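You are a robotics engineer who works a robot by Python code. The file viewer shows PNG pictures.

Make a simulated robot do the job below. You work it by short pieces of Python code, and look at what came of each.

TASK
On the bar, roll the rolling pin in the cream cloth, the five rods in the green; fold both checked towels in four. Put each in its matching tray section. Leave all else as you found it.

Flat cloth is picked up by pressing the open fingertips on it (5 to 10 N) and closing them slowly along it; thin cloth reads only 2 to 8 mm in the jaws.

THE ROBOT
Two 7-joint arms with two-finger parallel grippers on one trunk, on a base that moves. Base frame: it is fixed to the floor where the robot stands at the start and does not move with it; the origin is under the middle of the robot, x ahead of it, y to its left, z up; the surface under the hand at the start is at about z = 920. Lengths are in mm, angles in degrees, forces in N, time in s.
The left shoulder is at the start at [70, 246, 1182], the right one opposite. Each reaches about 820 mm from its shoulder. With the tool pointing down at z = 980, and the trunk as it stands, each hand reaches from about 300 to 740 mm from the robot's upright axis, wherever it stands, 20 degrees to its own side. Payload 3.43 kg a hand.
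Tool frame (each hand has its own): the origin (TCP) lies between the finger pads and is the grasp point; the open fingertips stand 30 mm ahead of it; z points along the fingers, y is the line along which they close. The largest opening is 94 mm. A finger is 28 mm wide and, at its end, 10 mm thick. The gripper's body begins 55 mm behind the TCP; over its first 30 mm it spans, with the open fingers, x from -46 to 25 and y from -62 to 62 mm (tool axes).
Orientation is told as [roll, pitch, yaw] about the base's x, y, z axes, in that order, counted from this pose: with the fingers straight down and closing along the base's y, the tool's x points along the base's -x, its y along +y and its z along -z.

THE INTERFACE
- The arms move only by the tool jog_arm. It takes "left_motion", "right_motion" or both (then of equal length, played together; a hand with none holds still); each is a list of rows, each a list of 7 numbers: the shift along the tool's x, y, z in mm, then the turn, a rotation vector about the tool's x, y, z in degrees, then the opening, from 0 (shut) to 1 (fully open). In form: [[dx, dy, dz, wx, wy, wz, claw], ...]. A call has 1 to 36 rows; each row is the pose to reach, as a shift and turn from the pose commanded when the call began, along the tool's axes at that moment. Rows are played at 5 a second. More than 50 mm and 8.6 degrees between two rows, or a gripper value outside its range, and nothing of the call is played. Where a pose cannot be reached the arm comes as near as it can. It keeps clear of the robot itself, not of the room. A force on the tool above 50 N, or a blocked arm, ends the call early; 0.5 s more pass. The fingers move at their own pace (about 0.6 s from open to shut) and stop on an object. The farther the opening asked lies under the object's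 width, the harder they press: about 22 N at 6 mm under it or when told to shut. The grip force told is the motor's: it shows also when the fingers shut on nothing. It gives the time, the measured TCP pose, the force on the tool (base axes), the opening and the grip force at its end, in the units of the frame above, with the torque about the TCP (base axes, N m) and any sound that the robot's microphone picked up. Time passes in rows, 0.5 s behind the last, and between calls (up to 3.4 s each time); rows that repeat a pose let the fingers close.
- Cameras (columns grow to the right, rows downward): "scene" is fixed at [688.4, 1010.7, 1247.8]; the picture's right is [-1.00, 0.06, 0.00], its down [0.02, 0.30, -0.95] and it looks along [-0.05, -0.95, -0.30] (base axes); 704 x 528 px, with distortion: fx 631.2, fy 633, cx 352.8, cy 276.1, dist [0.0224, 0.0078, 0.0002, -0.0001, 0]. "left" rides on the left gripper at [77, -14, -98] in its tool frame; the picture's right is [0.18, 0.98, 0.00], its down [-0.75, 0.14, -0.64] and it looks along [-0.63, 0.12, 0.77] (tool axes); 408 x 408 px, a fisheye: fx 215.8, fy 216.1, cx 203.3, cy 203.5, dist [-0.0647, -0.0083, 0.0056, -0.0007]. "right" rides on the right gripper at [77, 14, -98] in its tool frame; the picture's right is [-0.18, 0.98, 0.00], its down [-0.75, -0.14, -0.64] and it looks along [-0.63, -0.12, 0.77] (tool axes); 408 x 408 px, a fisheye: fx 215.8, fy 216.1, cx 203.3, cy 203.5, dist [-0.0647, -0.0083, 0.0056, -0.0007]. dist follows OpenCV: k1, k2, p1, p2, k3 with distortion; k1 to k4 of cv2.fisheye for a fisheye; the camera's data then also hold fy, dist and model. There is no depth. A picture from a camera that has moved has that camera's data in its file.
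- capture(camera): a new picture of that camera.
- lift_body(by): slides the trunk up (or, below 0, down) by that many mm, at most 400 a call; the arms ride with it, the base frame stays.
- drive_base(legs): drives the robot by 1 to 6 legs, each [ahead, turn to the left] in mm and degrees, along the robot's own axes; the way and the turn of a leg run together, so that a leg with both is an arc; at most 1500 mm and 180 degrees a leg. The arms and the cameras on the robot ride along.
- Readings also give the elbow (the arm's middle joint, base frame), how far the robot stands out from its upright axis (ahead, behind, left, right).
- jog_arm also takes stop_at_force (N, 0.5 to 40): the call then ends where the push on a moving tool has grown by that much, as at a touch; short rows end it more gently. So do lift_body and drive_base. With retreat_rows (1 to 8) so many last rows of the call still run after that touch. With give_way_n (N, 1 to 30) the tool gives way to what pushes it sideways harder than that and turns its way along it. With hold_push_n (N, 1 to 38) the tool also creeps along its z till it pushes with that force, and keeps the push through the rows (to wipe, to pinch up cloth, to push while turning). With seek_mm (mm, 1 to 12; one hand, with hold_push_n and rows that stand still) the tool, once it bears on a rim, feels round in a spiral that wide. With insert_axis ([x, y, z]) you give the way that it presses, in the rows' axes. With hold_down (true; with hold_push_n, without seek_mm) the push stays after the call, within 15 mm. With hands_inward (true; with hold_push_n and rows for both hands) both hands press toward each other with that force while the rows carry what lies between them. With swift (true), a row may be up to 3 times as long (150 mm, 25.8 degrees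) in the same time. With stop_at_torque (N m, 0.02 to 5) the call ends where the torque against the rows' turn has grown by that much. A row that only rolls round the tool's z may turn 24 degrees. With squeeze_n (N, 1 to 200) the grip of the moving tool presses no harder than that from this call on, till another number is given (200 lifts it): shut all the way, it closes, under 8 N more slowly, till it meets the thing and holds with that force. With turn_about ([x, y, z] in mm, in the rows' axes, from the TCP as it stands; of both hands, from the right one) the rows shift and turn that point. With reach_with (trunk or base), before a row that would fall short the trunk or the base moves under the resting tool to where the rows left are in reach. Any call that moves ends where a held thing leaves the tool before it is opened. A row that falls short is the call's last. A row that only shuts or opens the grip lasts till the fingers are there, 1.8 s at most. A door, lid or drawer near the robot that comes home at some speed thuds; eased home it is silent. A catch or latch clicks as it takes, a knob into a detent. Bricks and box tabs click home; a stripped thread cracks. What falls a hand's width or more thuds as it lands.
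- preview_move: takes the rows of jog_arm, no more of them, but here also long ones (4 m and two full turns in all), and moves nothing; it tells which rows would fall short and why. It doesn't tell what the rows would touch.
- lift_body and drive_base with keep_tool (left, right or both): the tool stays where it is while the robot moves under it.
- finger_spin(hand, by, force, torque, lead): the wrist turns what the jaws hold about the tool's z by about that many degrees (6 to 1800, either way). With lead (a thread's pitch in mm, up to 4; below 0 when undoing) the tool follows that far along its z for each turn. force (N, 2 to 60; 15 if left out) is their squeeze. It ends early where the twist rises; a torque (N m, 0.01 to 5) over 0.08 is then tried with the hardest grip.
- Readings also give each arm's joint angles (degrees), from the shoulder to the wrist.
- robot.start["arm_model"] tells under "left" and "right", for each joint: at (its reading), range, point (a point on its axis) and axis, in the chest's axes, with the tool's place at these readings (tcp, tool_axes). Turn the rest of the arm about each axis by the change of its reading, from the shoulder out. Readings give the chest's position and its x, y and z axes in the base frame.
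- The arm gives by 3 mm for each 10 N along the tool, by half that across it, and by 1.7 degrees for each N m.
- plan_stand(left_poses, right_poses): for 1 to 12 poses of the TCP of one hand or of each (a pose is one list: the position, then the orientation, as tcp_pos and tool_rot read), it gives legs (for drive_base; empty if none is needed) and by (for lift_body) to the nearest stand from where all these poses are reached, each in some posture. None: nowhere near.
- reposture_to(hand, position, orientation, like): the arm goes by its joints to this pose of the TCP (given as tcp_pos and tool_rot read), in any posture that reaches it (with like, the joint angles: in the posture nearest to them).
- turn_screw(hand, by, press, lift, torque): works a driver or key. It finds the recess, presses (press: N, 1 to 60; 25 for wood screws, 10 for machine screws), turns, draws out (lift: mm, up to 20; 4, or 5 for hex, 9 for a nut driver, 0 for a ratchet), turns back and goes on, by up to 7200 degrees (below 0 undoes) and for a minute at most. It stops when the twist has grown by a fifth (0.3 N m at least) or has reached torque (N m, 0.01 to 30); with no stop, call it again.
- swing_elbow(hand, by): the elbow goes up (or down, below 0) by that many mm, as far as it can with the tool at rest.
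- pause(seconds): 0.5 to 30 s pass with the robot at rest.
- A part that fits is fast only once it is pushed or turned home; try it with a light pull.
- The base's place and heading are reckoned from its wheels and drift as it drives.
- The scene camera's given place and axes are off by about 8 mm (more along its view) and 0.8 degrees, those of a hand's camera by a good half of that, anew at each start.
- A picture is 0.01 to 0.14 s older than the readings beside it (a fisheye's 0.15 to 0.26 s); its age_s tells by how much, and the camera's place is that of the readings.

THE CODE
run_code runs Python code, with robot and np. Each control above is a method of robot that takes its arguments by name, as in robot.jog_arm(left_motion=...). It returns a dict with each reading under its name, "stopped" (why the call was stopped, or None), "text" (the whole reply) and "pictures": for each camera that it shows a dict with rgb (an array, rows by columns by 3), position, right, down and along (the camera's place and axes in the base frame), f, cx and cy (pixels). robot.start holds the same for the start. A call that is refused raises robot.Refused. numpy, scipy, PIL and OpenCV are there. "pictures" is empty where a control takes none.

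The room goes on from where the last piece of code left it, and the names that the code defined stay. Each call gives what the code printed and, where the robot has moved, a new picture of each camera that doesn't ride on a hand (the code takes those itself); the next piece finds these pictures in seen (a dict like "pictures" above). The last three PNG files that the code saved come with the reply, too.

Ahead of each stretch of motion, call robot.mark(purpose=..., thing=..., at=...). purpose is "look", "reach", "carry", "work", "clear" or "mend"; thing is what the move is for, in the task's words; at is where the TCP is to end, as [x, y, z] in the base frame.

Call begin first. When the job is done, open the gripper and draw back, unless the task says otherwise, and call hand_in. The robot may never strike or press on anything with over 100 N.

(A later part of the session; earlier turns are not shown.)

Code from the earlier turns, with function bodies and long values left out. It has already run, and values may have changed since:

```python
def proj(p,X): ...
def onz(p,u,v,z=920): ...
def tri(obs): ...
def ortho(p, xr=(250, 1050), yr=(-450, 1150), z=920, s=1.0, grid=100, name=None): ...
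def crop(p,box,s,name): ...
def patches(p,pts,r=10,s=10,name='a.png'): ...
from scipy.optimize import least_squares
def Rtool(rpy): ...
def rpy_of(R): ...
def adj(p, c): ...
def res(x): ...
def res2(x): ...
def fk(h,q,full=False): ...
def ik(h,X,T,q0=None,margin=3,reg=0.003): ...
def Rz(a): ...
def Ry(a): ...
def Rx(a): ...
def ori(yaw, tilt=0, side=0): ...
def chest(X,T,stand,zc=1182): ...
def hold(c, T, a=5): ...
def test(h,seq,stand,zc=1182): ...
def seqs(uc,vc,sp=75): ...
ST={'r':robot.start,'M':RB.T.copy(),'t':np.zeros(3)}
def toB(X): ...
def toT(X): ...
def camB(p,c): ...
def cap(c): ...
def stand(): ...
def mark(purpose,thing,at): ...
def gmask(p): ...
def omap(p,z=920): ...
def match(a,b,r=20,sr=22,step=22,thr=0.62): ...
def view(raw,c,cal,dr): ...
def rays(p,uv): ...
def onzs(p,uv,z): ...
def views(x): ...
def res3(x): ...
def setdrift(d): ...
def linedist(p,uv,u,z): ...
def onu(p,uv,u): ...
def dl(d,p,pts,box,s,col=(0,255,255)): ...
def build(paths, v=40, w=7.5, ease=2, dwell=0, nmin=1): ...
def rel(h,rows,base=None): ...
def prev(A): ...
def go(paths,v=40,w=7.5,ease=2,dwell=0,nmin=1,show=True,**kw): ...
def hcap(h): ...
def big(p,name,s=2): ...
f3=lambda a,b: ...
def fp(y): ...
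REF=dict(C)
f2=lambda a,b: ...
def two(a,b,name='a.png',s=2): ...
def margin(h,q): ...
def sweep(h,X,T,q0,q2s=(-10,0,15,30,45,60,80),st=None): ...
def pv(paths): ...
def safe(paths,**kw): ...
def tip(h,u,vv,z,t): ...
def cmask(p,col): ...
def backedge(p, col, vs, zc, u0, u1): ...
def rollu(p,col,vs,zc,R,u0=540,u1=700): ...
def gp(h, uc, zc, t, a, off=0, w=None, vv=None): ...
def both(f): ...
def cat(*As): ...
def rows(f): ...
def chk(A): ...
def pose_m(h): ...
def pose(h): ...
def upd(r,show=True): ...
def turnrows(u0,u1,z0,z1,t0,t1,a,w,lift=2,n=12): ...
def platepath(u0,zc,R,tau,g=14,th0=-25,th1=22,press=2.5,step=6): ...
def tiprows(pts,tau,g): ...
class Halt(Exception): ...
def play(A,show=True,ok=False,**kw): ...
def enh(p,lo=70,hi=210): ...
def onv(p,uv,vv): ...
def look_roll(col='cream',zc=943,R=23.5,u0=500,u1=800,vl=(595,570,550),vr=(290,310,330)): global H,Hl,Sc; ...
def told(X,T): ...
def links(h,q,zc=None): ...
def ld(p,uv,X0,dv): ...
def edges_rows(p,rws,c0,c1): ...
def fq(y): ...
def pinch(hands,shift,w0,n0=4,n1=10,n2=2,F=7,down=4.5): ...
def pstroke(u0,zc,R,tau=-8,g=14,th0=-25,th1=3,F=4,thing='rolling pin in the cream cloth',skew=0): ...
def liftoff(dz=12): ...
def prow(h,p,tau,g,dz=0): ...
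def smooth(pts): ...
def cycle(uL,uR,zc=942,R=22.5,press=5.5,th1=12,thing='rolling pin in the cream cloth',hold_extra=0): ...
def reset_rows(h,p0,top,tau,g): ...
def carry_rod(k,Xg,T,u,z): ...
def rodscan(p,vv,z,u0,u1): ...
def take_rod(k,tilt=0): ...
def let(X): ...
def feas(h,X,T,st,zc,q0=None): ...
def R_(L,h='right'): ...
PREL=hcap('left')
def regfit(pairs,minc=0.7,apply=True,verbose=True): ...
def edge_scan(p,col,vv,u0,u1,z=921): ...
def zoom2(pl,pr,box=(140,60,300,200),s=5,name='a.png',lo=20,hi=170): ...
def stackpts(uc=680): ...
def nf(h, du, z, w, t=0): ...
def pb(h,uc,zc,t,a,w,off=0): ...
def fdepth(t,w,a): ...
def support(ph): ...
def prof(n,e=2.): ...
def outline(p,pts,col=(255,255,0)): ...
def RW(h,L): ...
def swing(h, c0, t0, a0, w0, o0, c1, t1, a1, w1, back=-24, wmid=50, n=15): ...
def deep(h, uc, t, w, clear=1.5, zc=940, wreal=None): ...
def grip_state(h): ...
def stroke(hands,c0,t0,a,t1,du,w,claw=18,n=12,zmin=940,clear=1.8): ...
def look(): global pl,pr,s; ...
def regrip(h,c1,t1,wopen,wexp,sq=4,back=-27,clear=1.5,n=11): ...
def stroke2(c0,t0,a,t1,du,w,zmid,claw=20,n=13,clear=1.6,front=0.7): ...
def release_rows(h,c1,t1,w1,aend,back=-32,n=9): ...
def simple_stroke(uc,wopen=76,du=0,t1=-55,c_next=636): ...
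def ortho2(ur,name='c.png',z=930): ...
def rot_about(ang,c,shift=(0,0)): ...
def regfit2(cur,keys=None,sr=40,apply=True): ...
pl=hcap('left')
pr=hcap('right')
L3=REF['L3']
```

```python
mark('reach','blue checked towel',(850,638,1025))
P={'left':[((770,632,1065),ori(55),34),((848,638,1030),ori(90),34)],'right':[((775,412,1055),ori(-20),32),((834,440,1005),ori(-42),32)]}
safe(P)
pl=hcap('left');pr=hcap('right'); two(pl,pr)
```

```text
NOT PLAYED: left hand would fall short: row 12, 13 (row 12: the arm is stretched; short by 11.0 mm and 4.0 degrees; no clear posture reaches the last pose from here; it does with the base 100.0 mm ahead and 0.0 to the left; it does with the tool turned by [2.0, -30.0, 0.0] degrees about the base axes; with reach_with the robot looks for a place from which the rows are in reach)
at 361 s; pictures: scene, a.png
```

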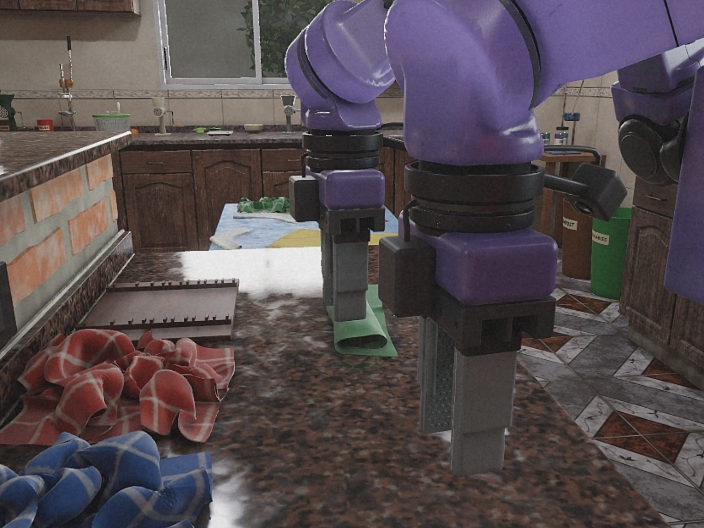

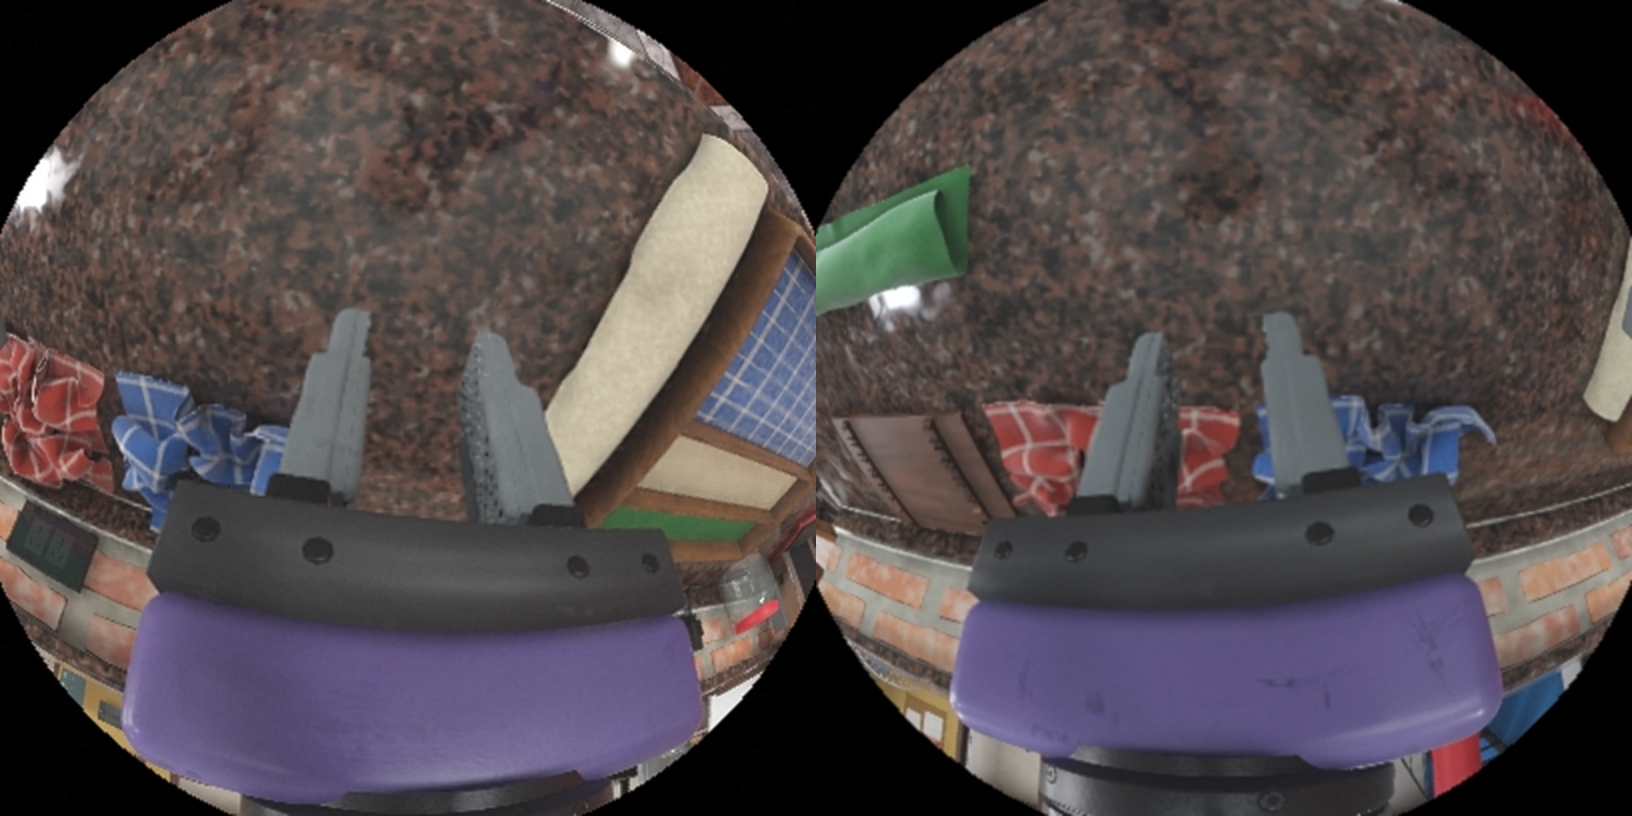

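```python
P={'left':[((760,632,1065),ori(55,-8),34),((832,638,1028),ori(90,-15),34)],'right':[((775,412,1055),ori(-20),32),((834,440,1005),ori(-42),32)]}
safe(P)
pl=hcap('left');pr=hcap('right'); two(pl,pr)
```

```text
t 364.4 stopped: None stand [172.8 468.7   7.2] chest z 1185.9
  left [ 831.4  638.1 1028.6] z [ 0.26 -0.   -0.97] y [-0.97  0.   -0.26] w 35.2 gf 0.1 F [-1.7, -1.1, 0.3] q [119   1  33  58 -20 -65 132]
  right [ 833.6  440.  1005.1] z [ 0. -0. -1.] y [ 0.67  0.74 -0.  ] w 33.6 gf 0.0 F [-0.3, -0.4, -0.1] q [117 -14   1  47  29 -82  84]
   ['stops so far: 3, the hardest at 62 N']
at 364 s; pictures: scene, a.png
```

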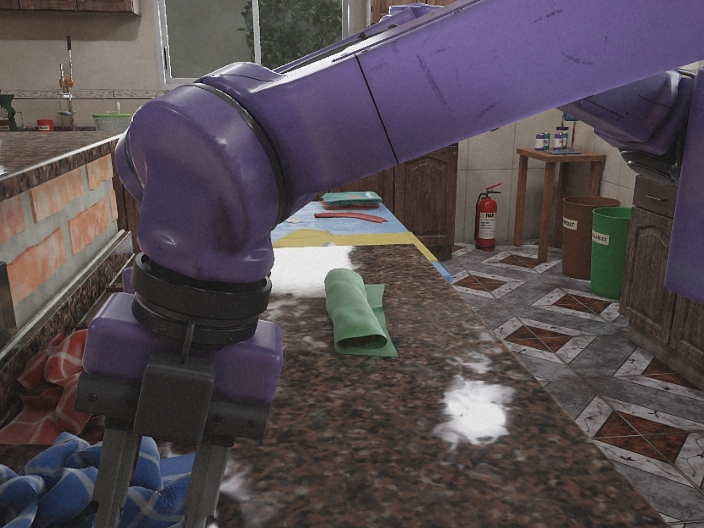

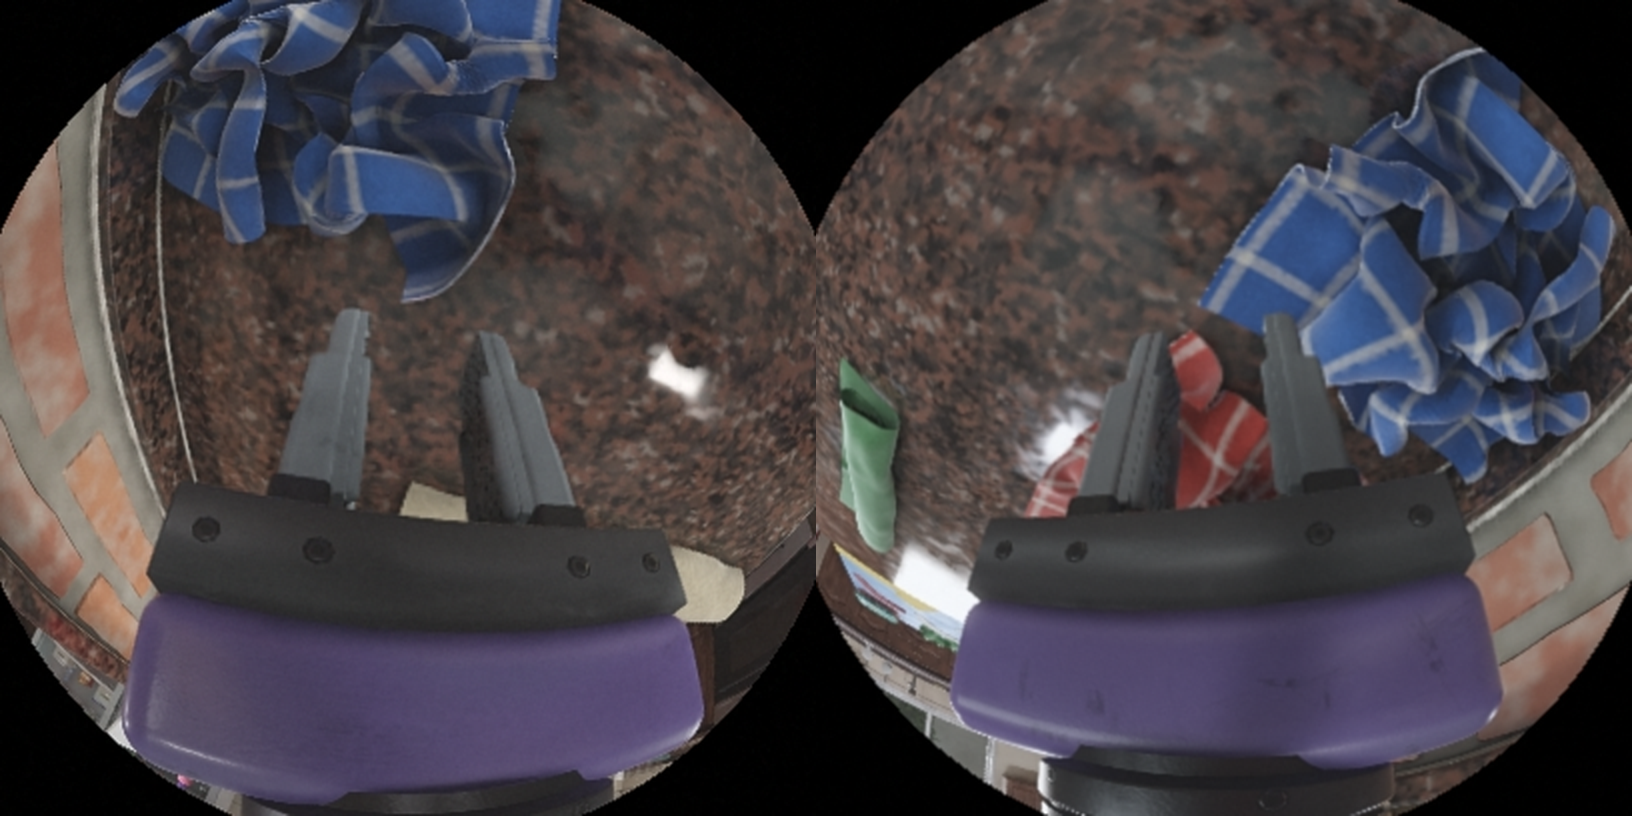

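```python
R5=REF['R5'];L5=REF['L5']
print('tip',tri([(pl,201,150.5),(R5,339,222)]), tri([(pl,201,150.5),(R5,339,222),(L3,352.5,108.5)]))
print('edge arc',[np.round(onz(pl,a,b,z),1) for a,b,z in((201,150.5,950),(218,146,948),(236,130,948),(252,105,948))])
print('side edge foot',np.round(onz(pl,192,109,922),1),np.round(onz(pl,203,135,932),1))
print('R corner',np.round(onz(pr,192.5,152,922),1),'near edge',np.round(onz(pr,241,84,922),1),'side',np.round(onz(pr,222,166,922),1),'red corner',np.round(onz(pr,188,165.5,922),1))
crop(enh(pl,10,170),(160,60,280,170),8,'a.png'); crop(enh(pr,10,170),(160,90,280,200),8,'b.png')
```

```text
tip (array([855.33, 641.04, 953.18]), [array([-0.2, -0.8]), array([ 0.4, -0.1])]) (array([855.31, 641.82, 954.07]), [array([-0.6,  0.3]), array([0.9, 0.2]), array([-1.5, -0.2])])
edge arc [array([855.5, 643.3, 950. ]), array([841.6, 635.1, 948. ]), array([829.9, 615.3, 948. ]), array([822.7, 589.1, 948. ])]
side edge foot [878.3 613.9 922. ] [860.  634.9 932. ]
R corner [830.7 427.8 922. ] near edge [822.8 506.7 922. ] side [862.8 433.  922. ] red corner [836.  413.1 922. ]
at 364 s; pictures: a.png, b.png
```

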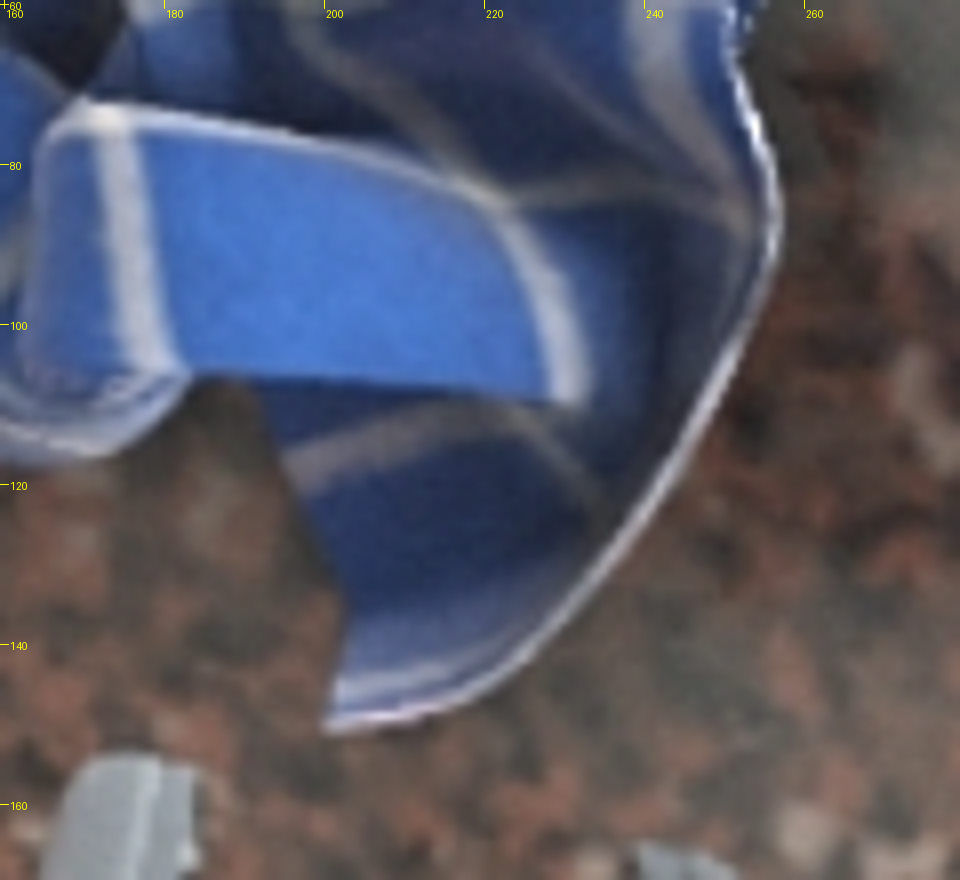

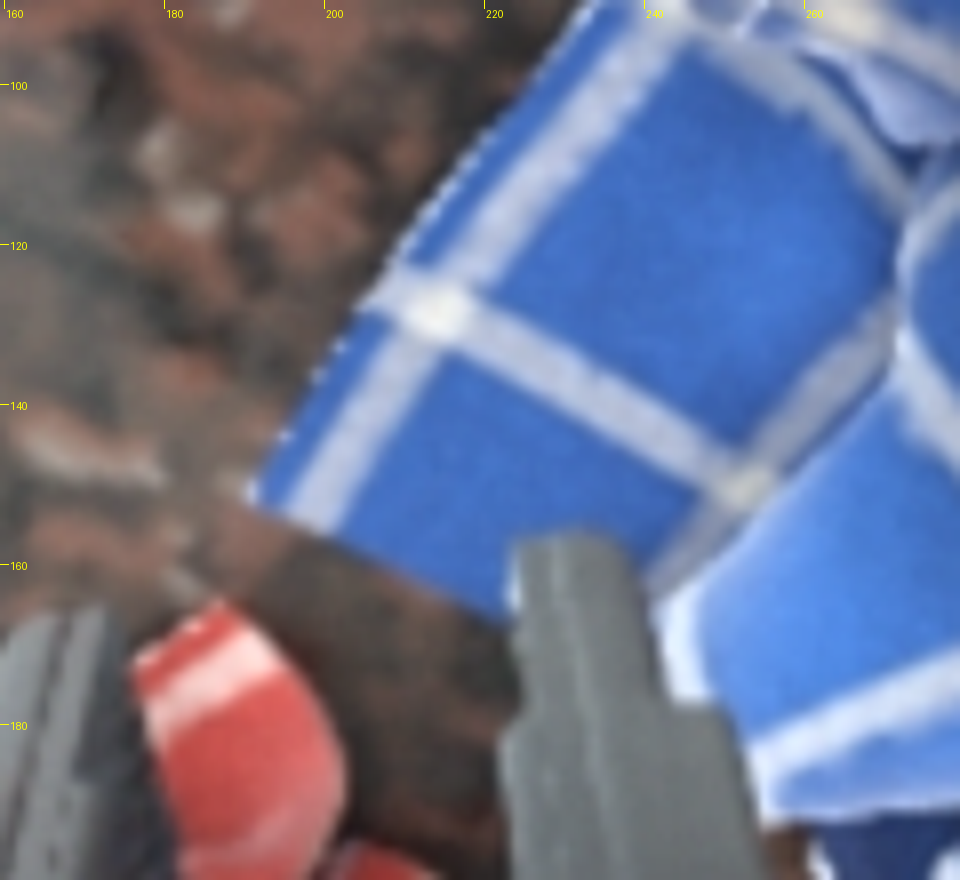

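```python
TLg=ori(32,-12); Lc=np.array([846.5,636.5,935.])
dR=np.array([0.61,0.79,0]); TRg=ori(-37.6); Rc=np.array([840.7,444,957.])
mark('reach','blue checked towel',Lc-30*TLg[:,2])
P={'left':[(Lc-(30+34)*TLg[:,2],TLg,28),(Lc-30*TLg[:,2],TLg,28)],'right':[(Rc+[0,0,22],TRg,32),(Rc,TRg,32)]}
A=build(P,v=[25,14],w=8,ease=1,dwell=1)
if chk(A): play(A)
pl=hcap('left');pr=hcap('right'); two(pl,pr)
```

```text
t 367.1 stopped: None stand [172.8 468.7   7.2] chest z 1185.1
  left [840.8 637.2 964.1] z [ 0.21 -0.   -0.98] y [-0.52  0.85 -0.11] w 29.2 gf 0.1 F [-1.2, -1.1, 0.0] q [105   2  44  47 -32 -70  77]
  right [841.  444.3 957.2] z [-0.  0. -1.] y [0.61 0.79 0.  ] w 33.6 gf 0.0 F [-0.1, -0.1, 0.6] q [109 -14   0  41  27 -80  79]
   ['stops so far: 3, the hardest at 62 N']
at 367 s; pictures: scene, a.png
```

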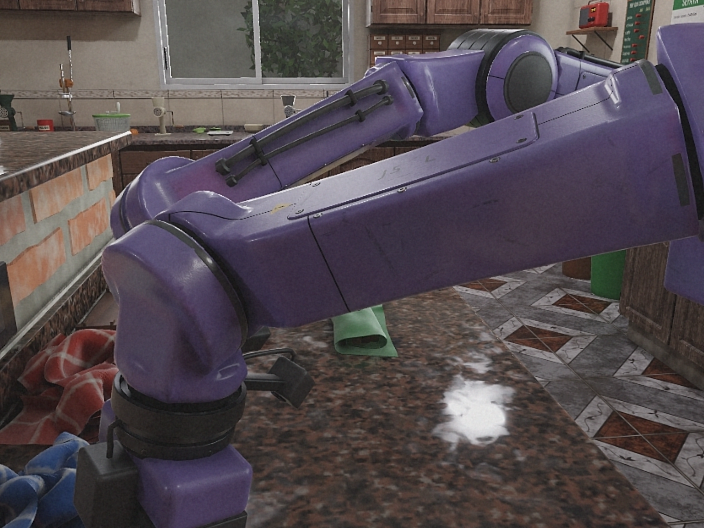

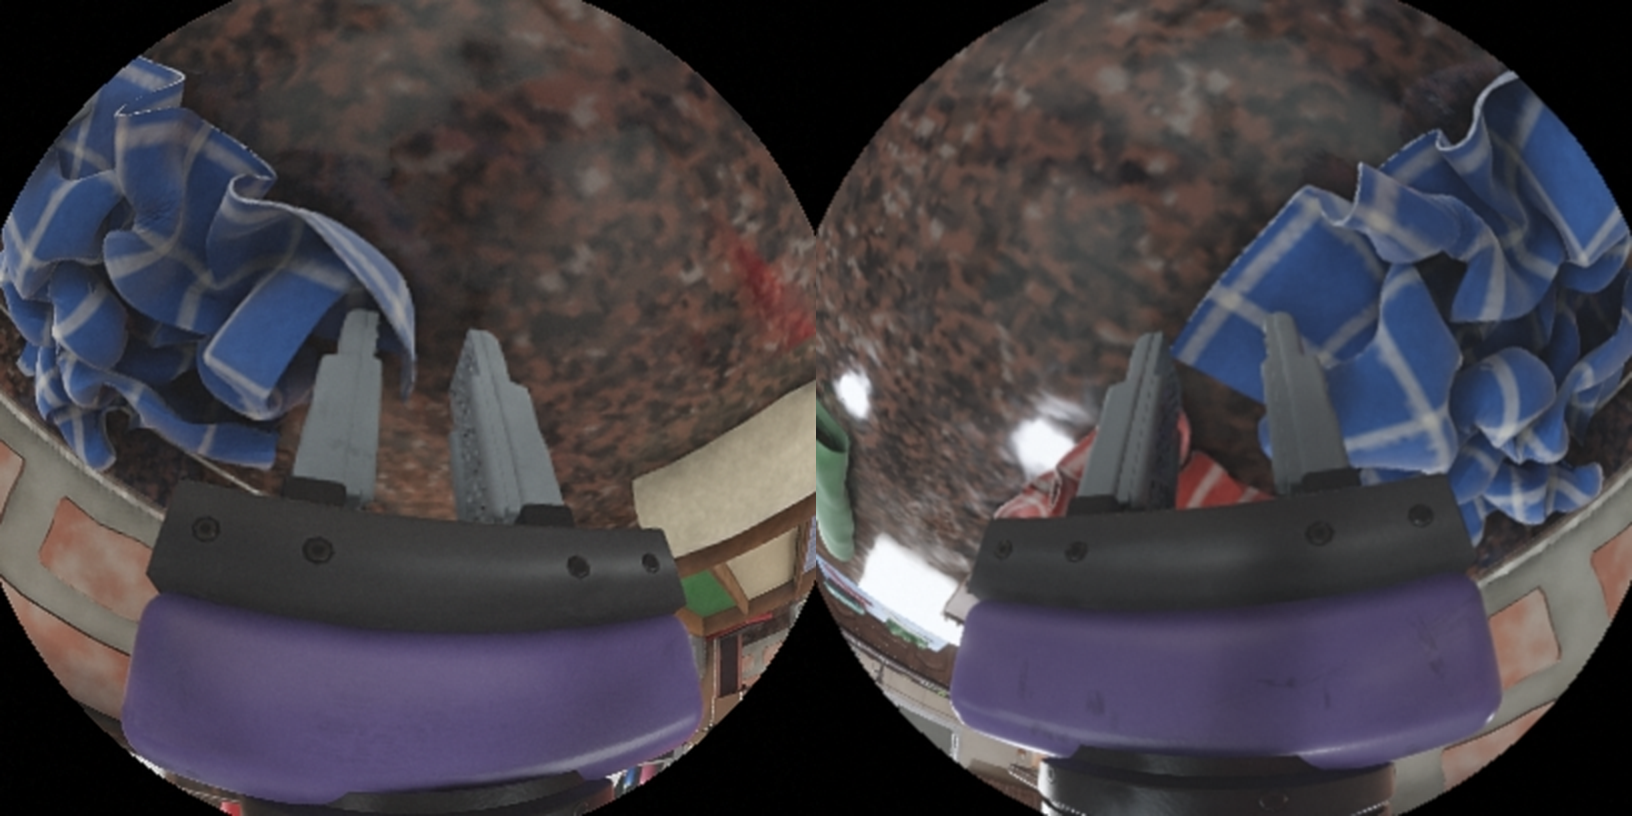

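```python
mark('work','pinch the blue towel',Rc-14*dR-[0,0,6])
X,T=pose('left'); play({'left':[(X,T,0.12),(X,T,0.0),(X,T,0.0)]},show=False)
pinch(('right',),-14.5*dR,33,n0=3,n1=8,n2=2)
pl=hcap('left');pr=hcap('right'); two(pl,pr)
```

```text
['stops so far: 3, the hardest at 62 N']
t 371.6 stopped: None stand [172.8 468.7   7.2] chest z 1185.0
  left [839.5 637.3 964.4] z [ 0.21 -0.   -0.98] y [-0.52  0.85 -0.11] w 2.0 gf 22.3 F [-1.2, -1.0, -0.1] q [105   2  44  48 -32 -70  77]
  right [832.  433.8 951.5] z [ 0.    0.01 -1.  ] y [0.61 0.79 0.01] w 2.4 gf 22.0 F [-0.5, 0.7, 6.1] q [112 -14   0  48  26 -74  76]
   ['stops so far: 3, the hardest at 62 N']
at 372 s; pictures: scene, a.png
```

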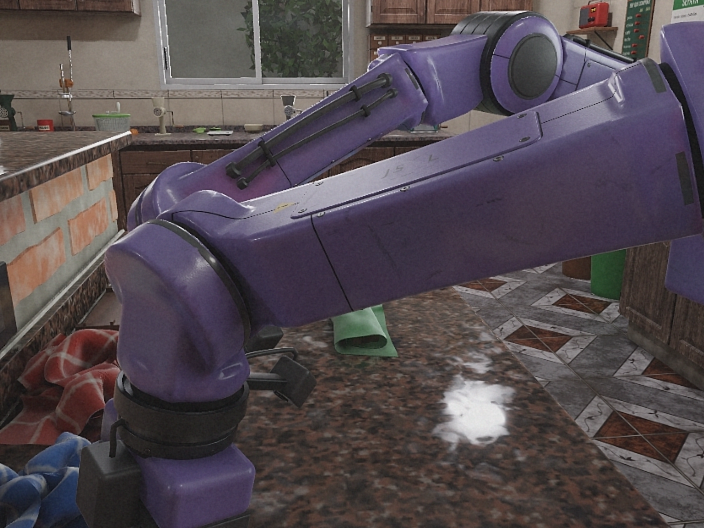

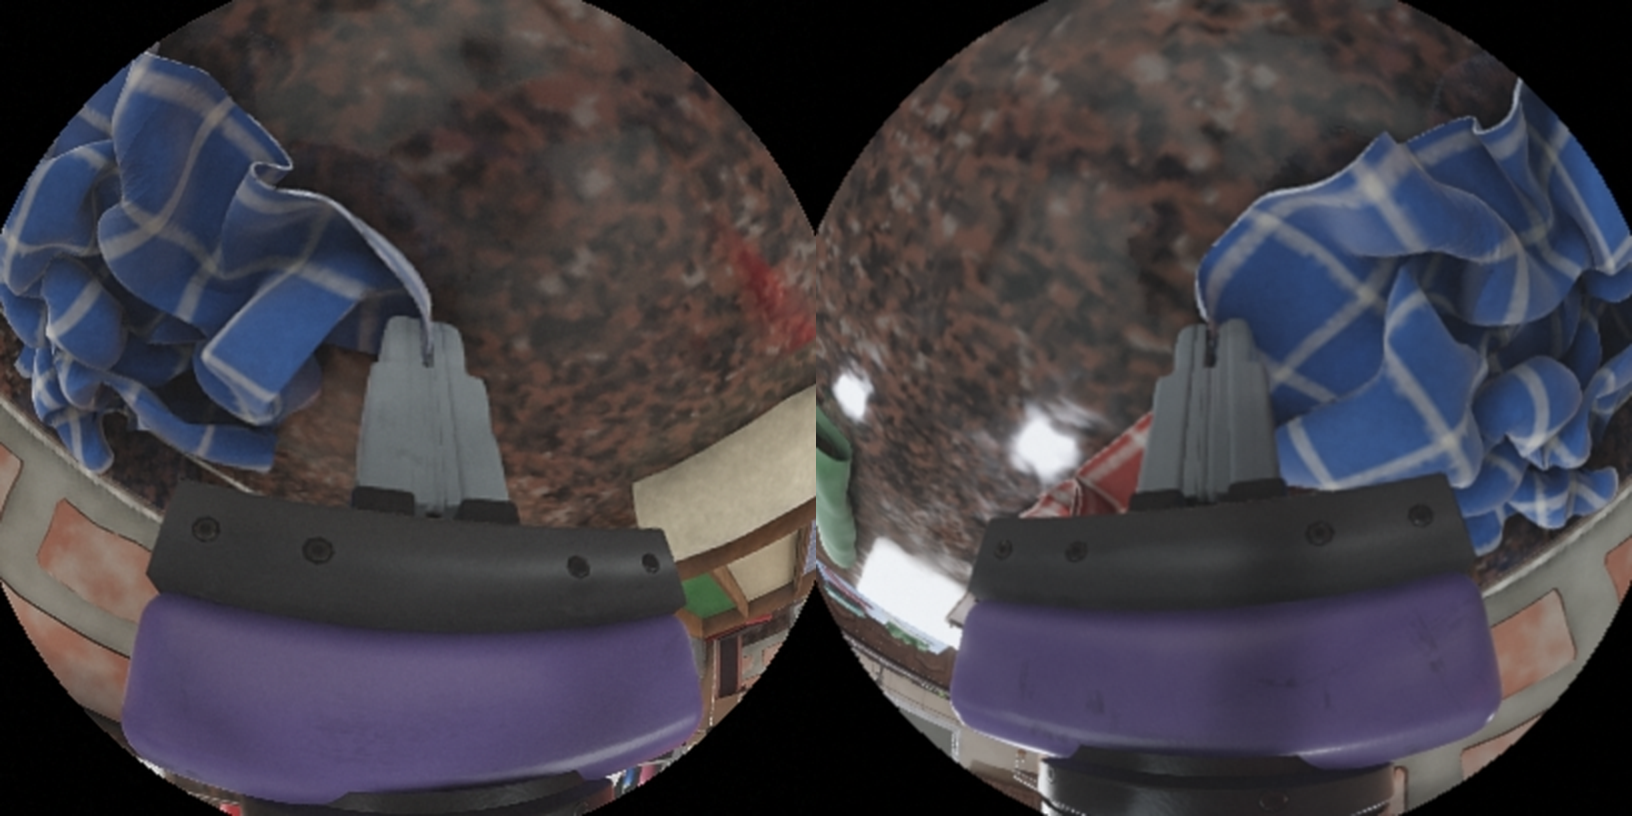

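```python
def tp(X,T,w=0): return (np.array(X,float)-30*T[:,2],T,w)
mark('work','spread the blue towel',(560,700,1300))
P={'left':[tp((838,640,990),ori(38,-12)),tp((740,672,1130),ori(50,-20)),tp((590,700,1275),ori(58,-30))],
   'right':[tp((826,438,975),ori(-42,-3)),tp((735,440,1125),ori(-52,-18)),tp((590,440,1275),ori(-58,-30))]}
print(pv(P))
A=build(P,v=[25,36,36],ease=2,dwell=0)
if chk(A): play(A)
pl=hcap('left');pr=hcap('right'); two(pl,pr)
```

```text
every row is in reach
t 375.3 stopped: None stand [172.8 468.7   7.2] chest z 1185.5
  left [ 575.   697.8 1300.3] z [ 0.5   0.   -0.87] y [-0.73  0.53 -0.42] w 2.0 gf 22.2 F [-2.1, -1.3, -0.7] q [168  48  54 115 -30 -94 134]
  right [ 575.7  439.8 1298.6] z [ 0.5  -0.   -0.87] y [0.74 0.53 0.42] w 2.4 gf 21.7 F [1.0, -0.8, -0.5] q [170  27  60 111 -23 -94 159]
   ['stops so far: 3, the hardest at 62 N']
at 375 s; pictures: scene, a.png
```

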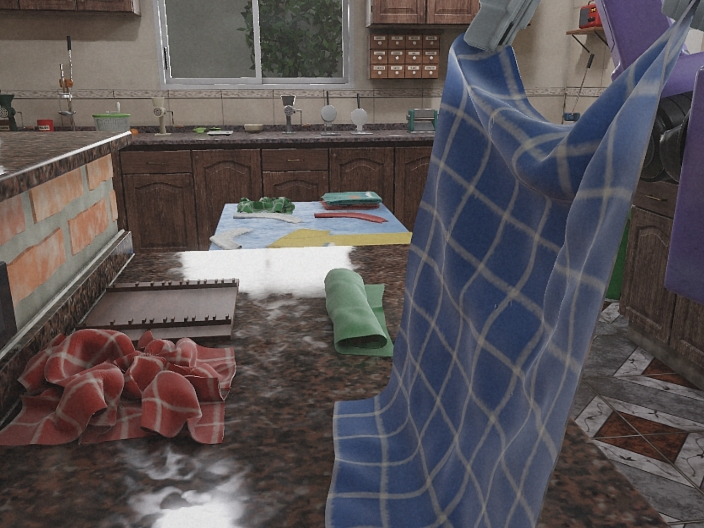

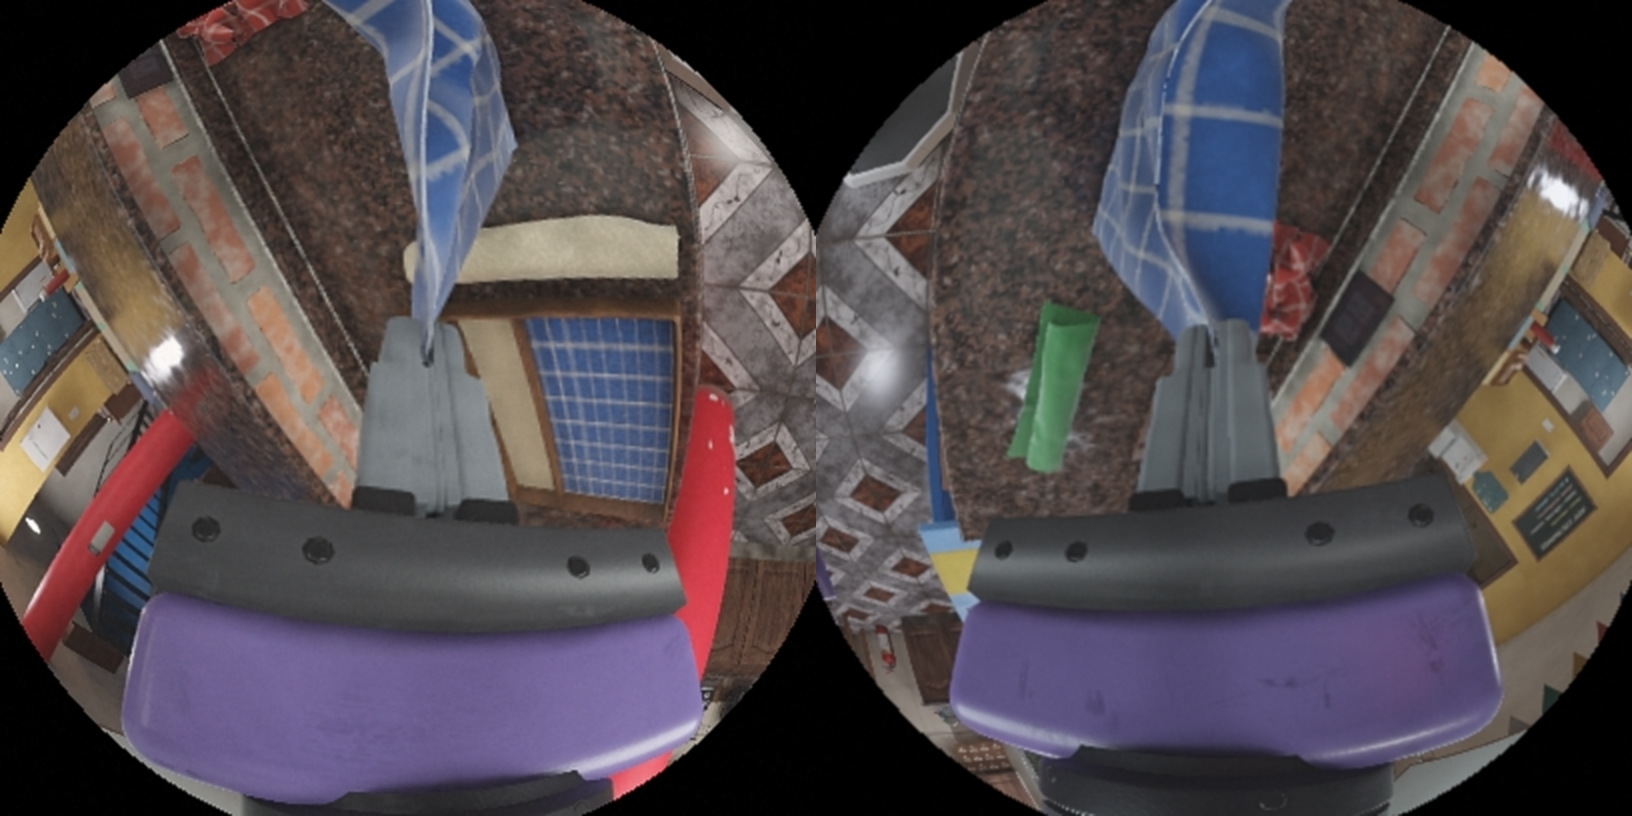

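```python
s=cap('scene'); big(enh(s,10,170),'a.png',2)
print('bottom right corner',np.round(onz(s,334,401,922),1),'edge',np.round(onz(s,333,460,922),1),np.round(onz(s,325,526,922),1),'foot',np.round(onz(s,380,398,924),1))
for px in((343,435),(343,465),(340,497),(383,435),(385,497)): print(px,np.round(onz(s,*px,922),1))
print(np.round(proj(s,[(590,440,1275),(590,700,1275),(590,570,1200)]),1))
big(enh(pl,10,170),'b.png',3); big(enh(pr,10,170),'c.png',3)
```

```text
bottom right corner [705.2 350.5 922. ] edge [717.5 460.  922. ] [732.6 547.  922. ] foot [655.9 354.2 924. ]
(343, 435) [703.6 419.3 922. ]
(343, 465) [709.4 468.9 922. ]
(340, 497) [717.2 513.5 922. ]
(383, 435) [665.2 424.5 922. ]
(385, 497) [680.4 518.4 922. ]
[[485.5  45.7]
 [699.9   9.9]
 [545.8 161. ]]
at 377 s; pictures: a.png, b.png, c.png
```

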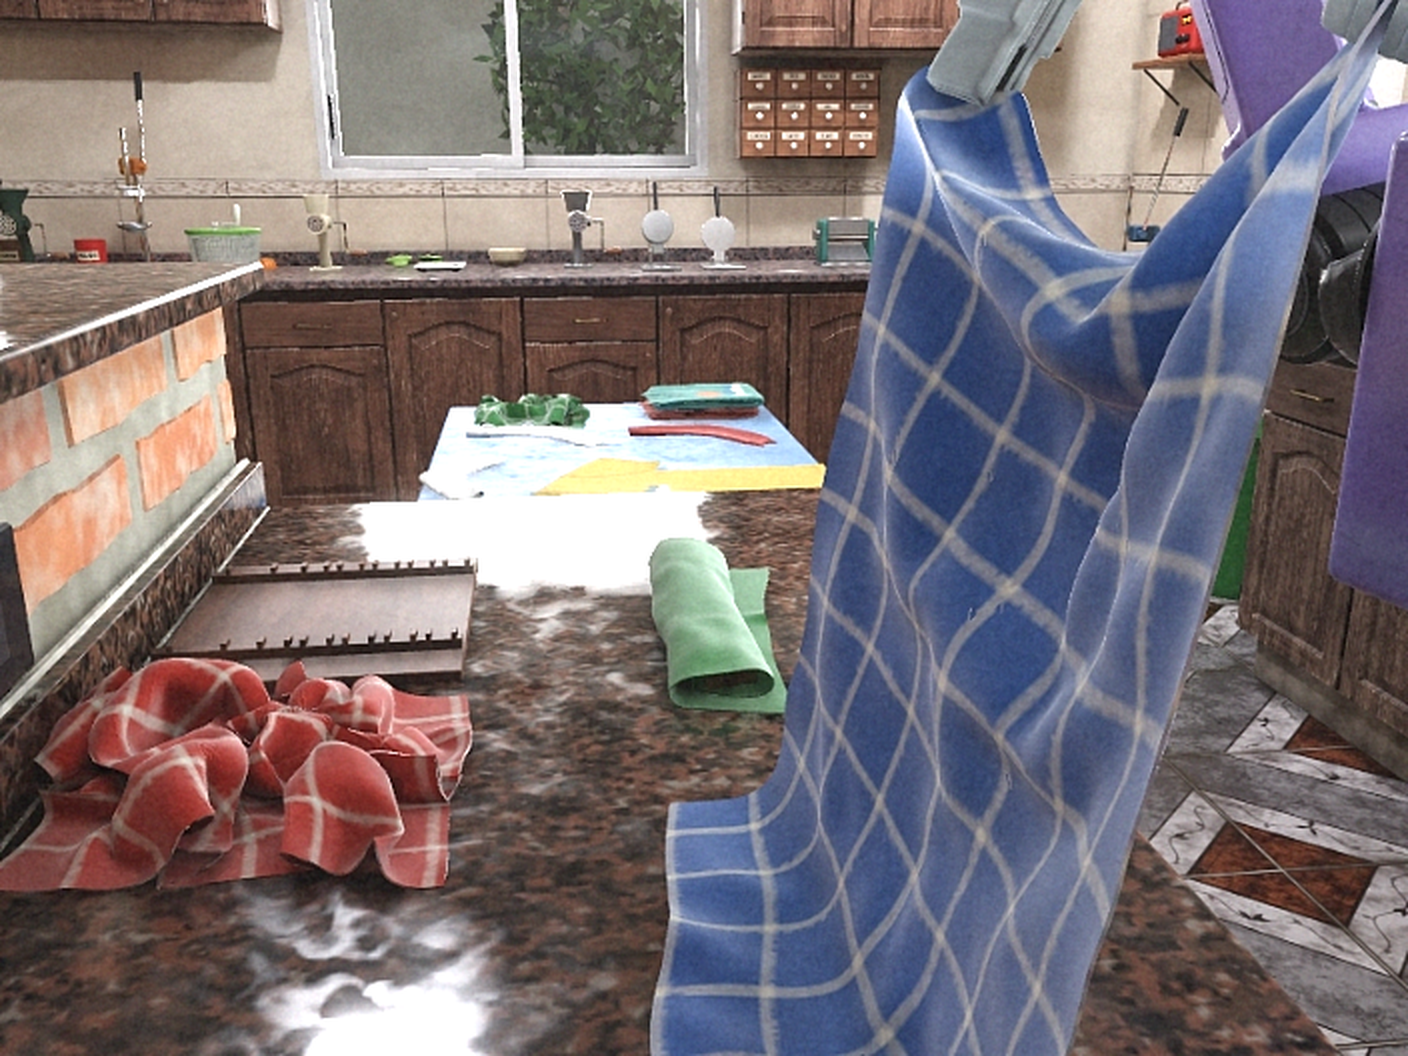

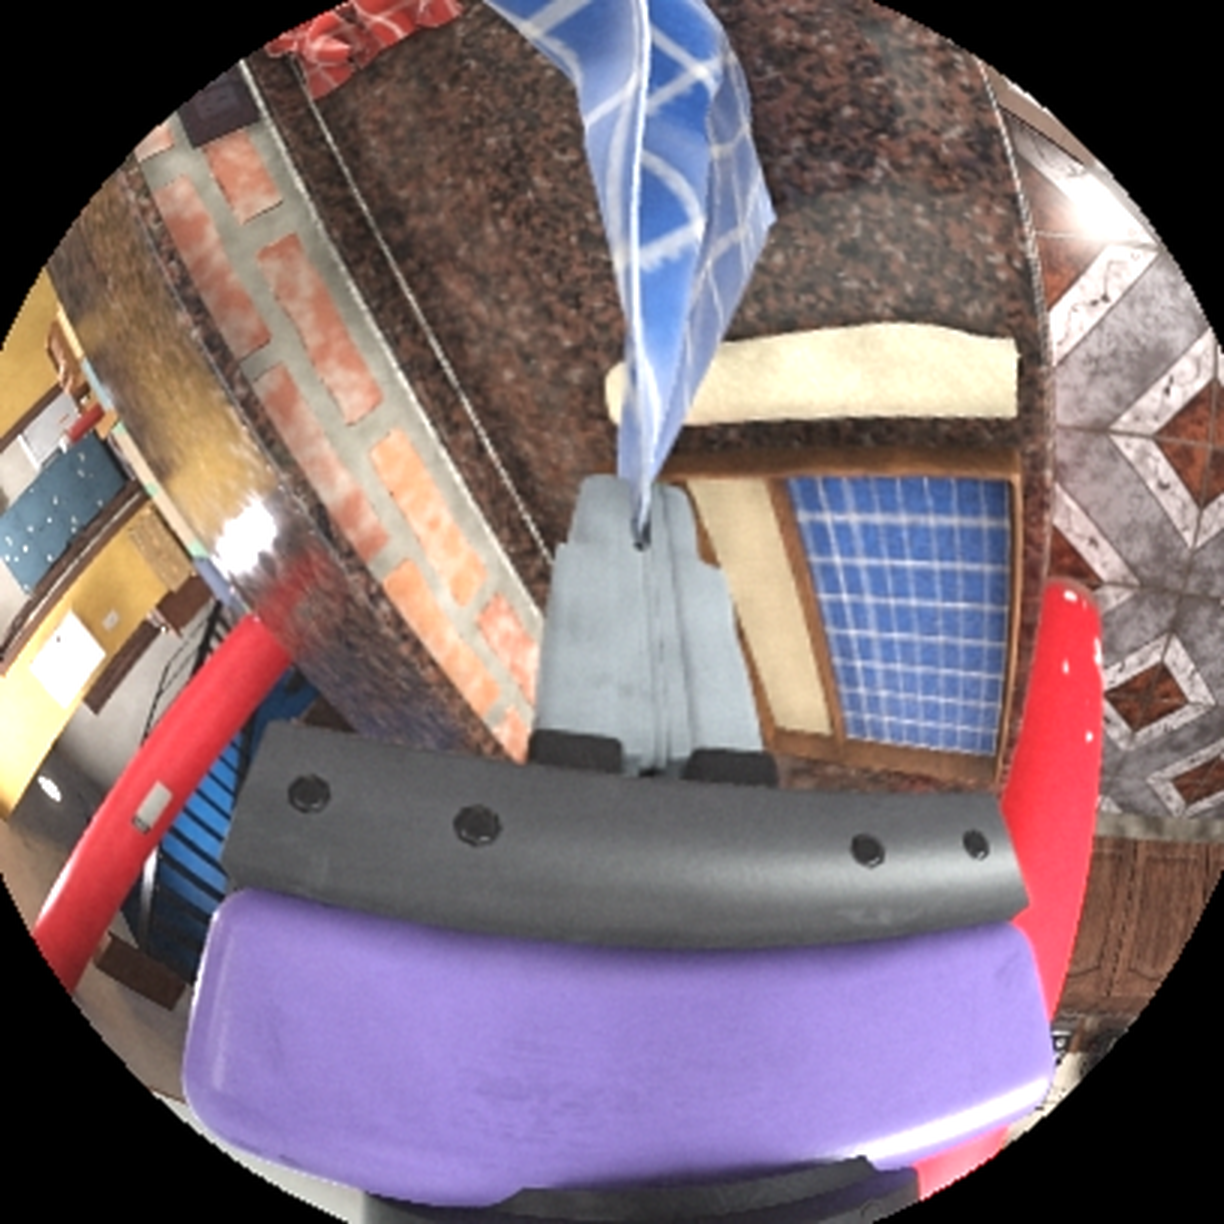

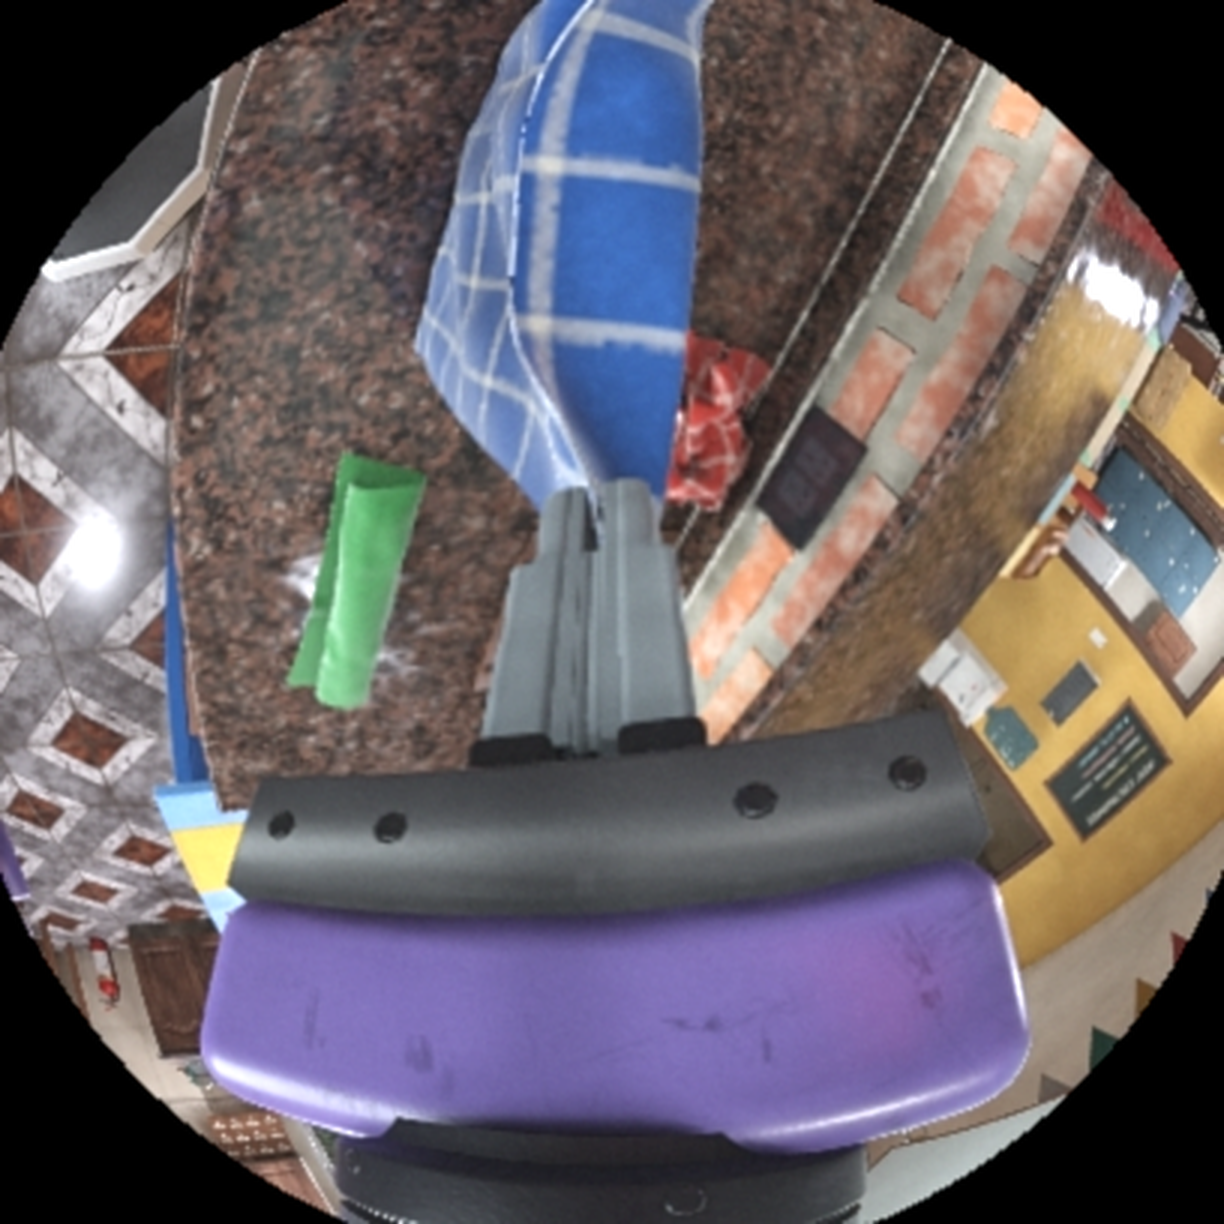

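```python
print('left foot',np.round(onz(pl,257.7,71.7,930),1),'right foot',np.round(onz(pr,139,115,930),1))
print('stripes on bottom edge',[np.round(onz(s,a/2,b/2,922)) for a,b in((669,803),(668,835),(668,876),(670,922),(660,992),(652,1050))])
print('stripes 2nd row',[np.round(onz(s,a/2,b/2,922)) for a,b in((752,795),(756,828),(764,870),(768,927),(767,994))])
print('sag',[np.round(onv(s,(a/2,b/2),vv)) for a,b,vv in((1026,92,455),(1050,190,490),(1095,243,540),(1140,253,575),(1210,180,630),(1300,90,670))])
print('tray',[np.round(onz(pl,a/3,b/3,z)) for a,b,z in((1020,452,955),(1000,790,955),(1008,480,955),(995,757,928),(848,738,928),(787,480,955),(768,478,955),(832,736,928),(777,730,928),(688,480,955))])
```

```text
left foot [644.3 687.4 930. ] right foot [654.2 346.7 930. ]
stripes on bottom edge [array([705., 352., 922.]), array([709., 385., 922.]), array([713., 424., 922.]), array([716., 462., 922.]), array([725., 511., 922.]), array([732., 546., 922.])]
stripes 2nd row [array([659., 349., 922.]), array([663., 384., 922.]), array([666., 424., 922.]), array([673., 472., 922.]), array([682., 518., 922.])]
sag [array([ 573.,  455., 1274.]), array([ 575.,  490., 1238.]), array([ 578.,  540., 1222.]), array([ 579.,  575., 1221.]), array([ 588.,  630., 1244.]), array([ 591.,  670., 1263.])]
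tray [array([489., 869., 955.]), array([ 470., 1333.,  955.]), array([500., 894., 955.]), array([ 486., 1302.,  928.]), array([ 686., 1305.,  928.]), array([686., 901., 955.]), array([702., 899., 955.]), array([ 708., 1306.,  928.]), array([ 787., 1313.,  928.]), array([778., 900., 955.])]
at 377 s; pictures: none, as the robot has not moved
```

```python
mark('work','spread the blue towel',(745,705,1335))
P={'left':[tp((680,704,1305),ori(66,-38)),tp((765,708,1318),ori(72,-42))],
   'right':[tp((680,424,1305),ori(-66,-38)),tp((765,416,1318),ori(-72,-42))]}
print(pv(P))
A=build(P,v=24,ease=2,dwell=0)
if chk(A): play(A)
pl=hcap('left');pr=hcap('right'); two(pl,pr)
```

```text
every row is in reach
t 379.2 stopped: None stand [172.8 468.7   7.2] chest z 1185.3
  left [ 745.4  708.5 1340.9] z [ 0.67 -0.   -0.74] y [-0.71  0.31 -0.64] w 2.0 gf 22.2 F [-3.6, -1.0, -1.8] q [144  35  65  84 -50 -83 134]
  right [ 744.9  416.3 1339.1] z [ 0.67  0.   -0.75] y [0.71 0.32 0.63] w 2.4 gf 21.9 F [-0.1, -1.1, -0.6] q [154  25  57  89 -45 -86 157]
   ['stops so far: 3, the hardest at 62 N']
at 379 s; pictures: scene, a.png
```

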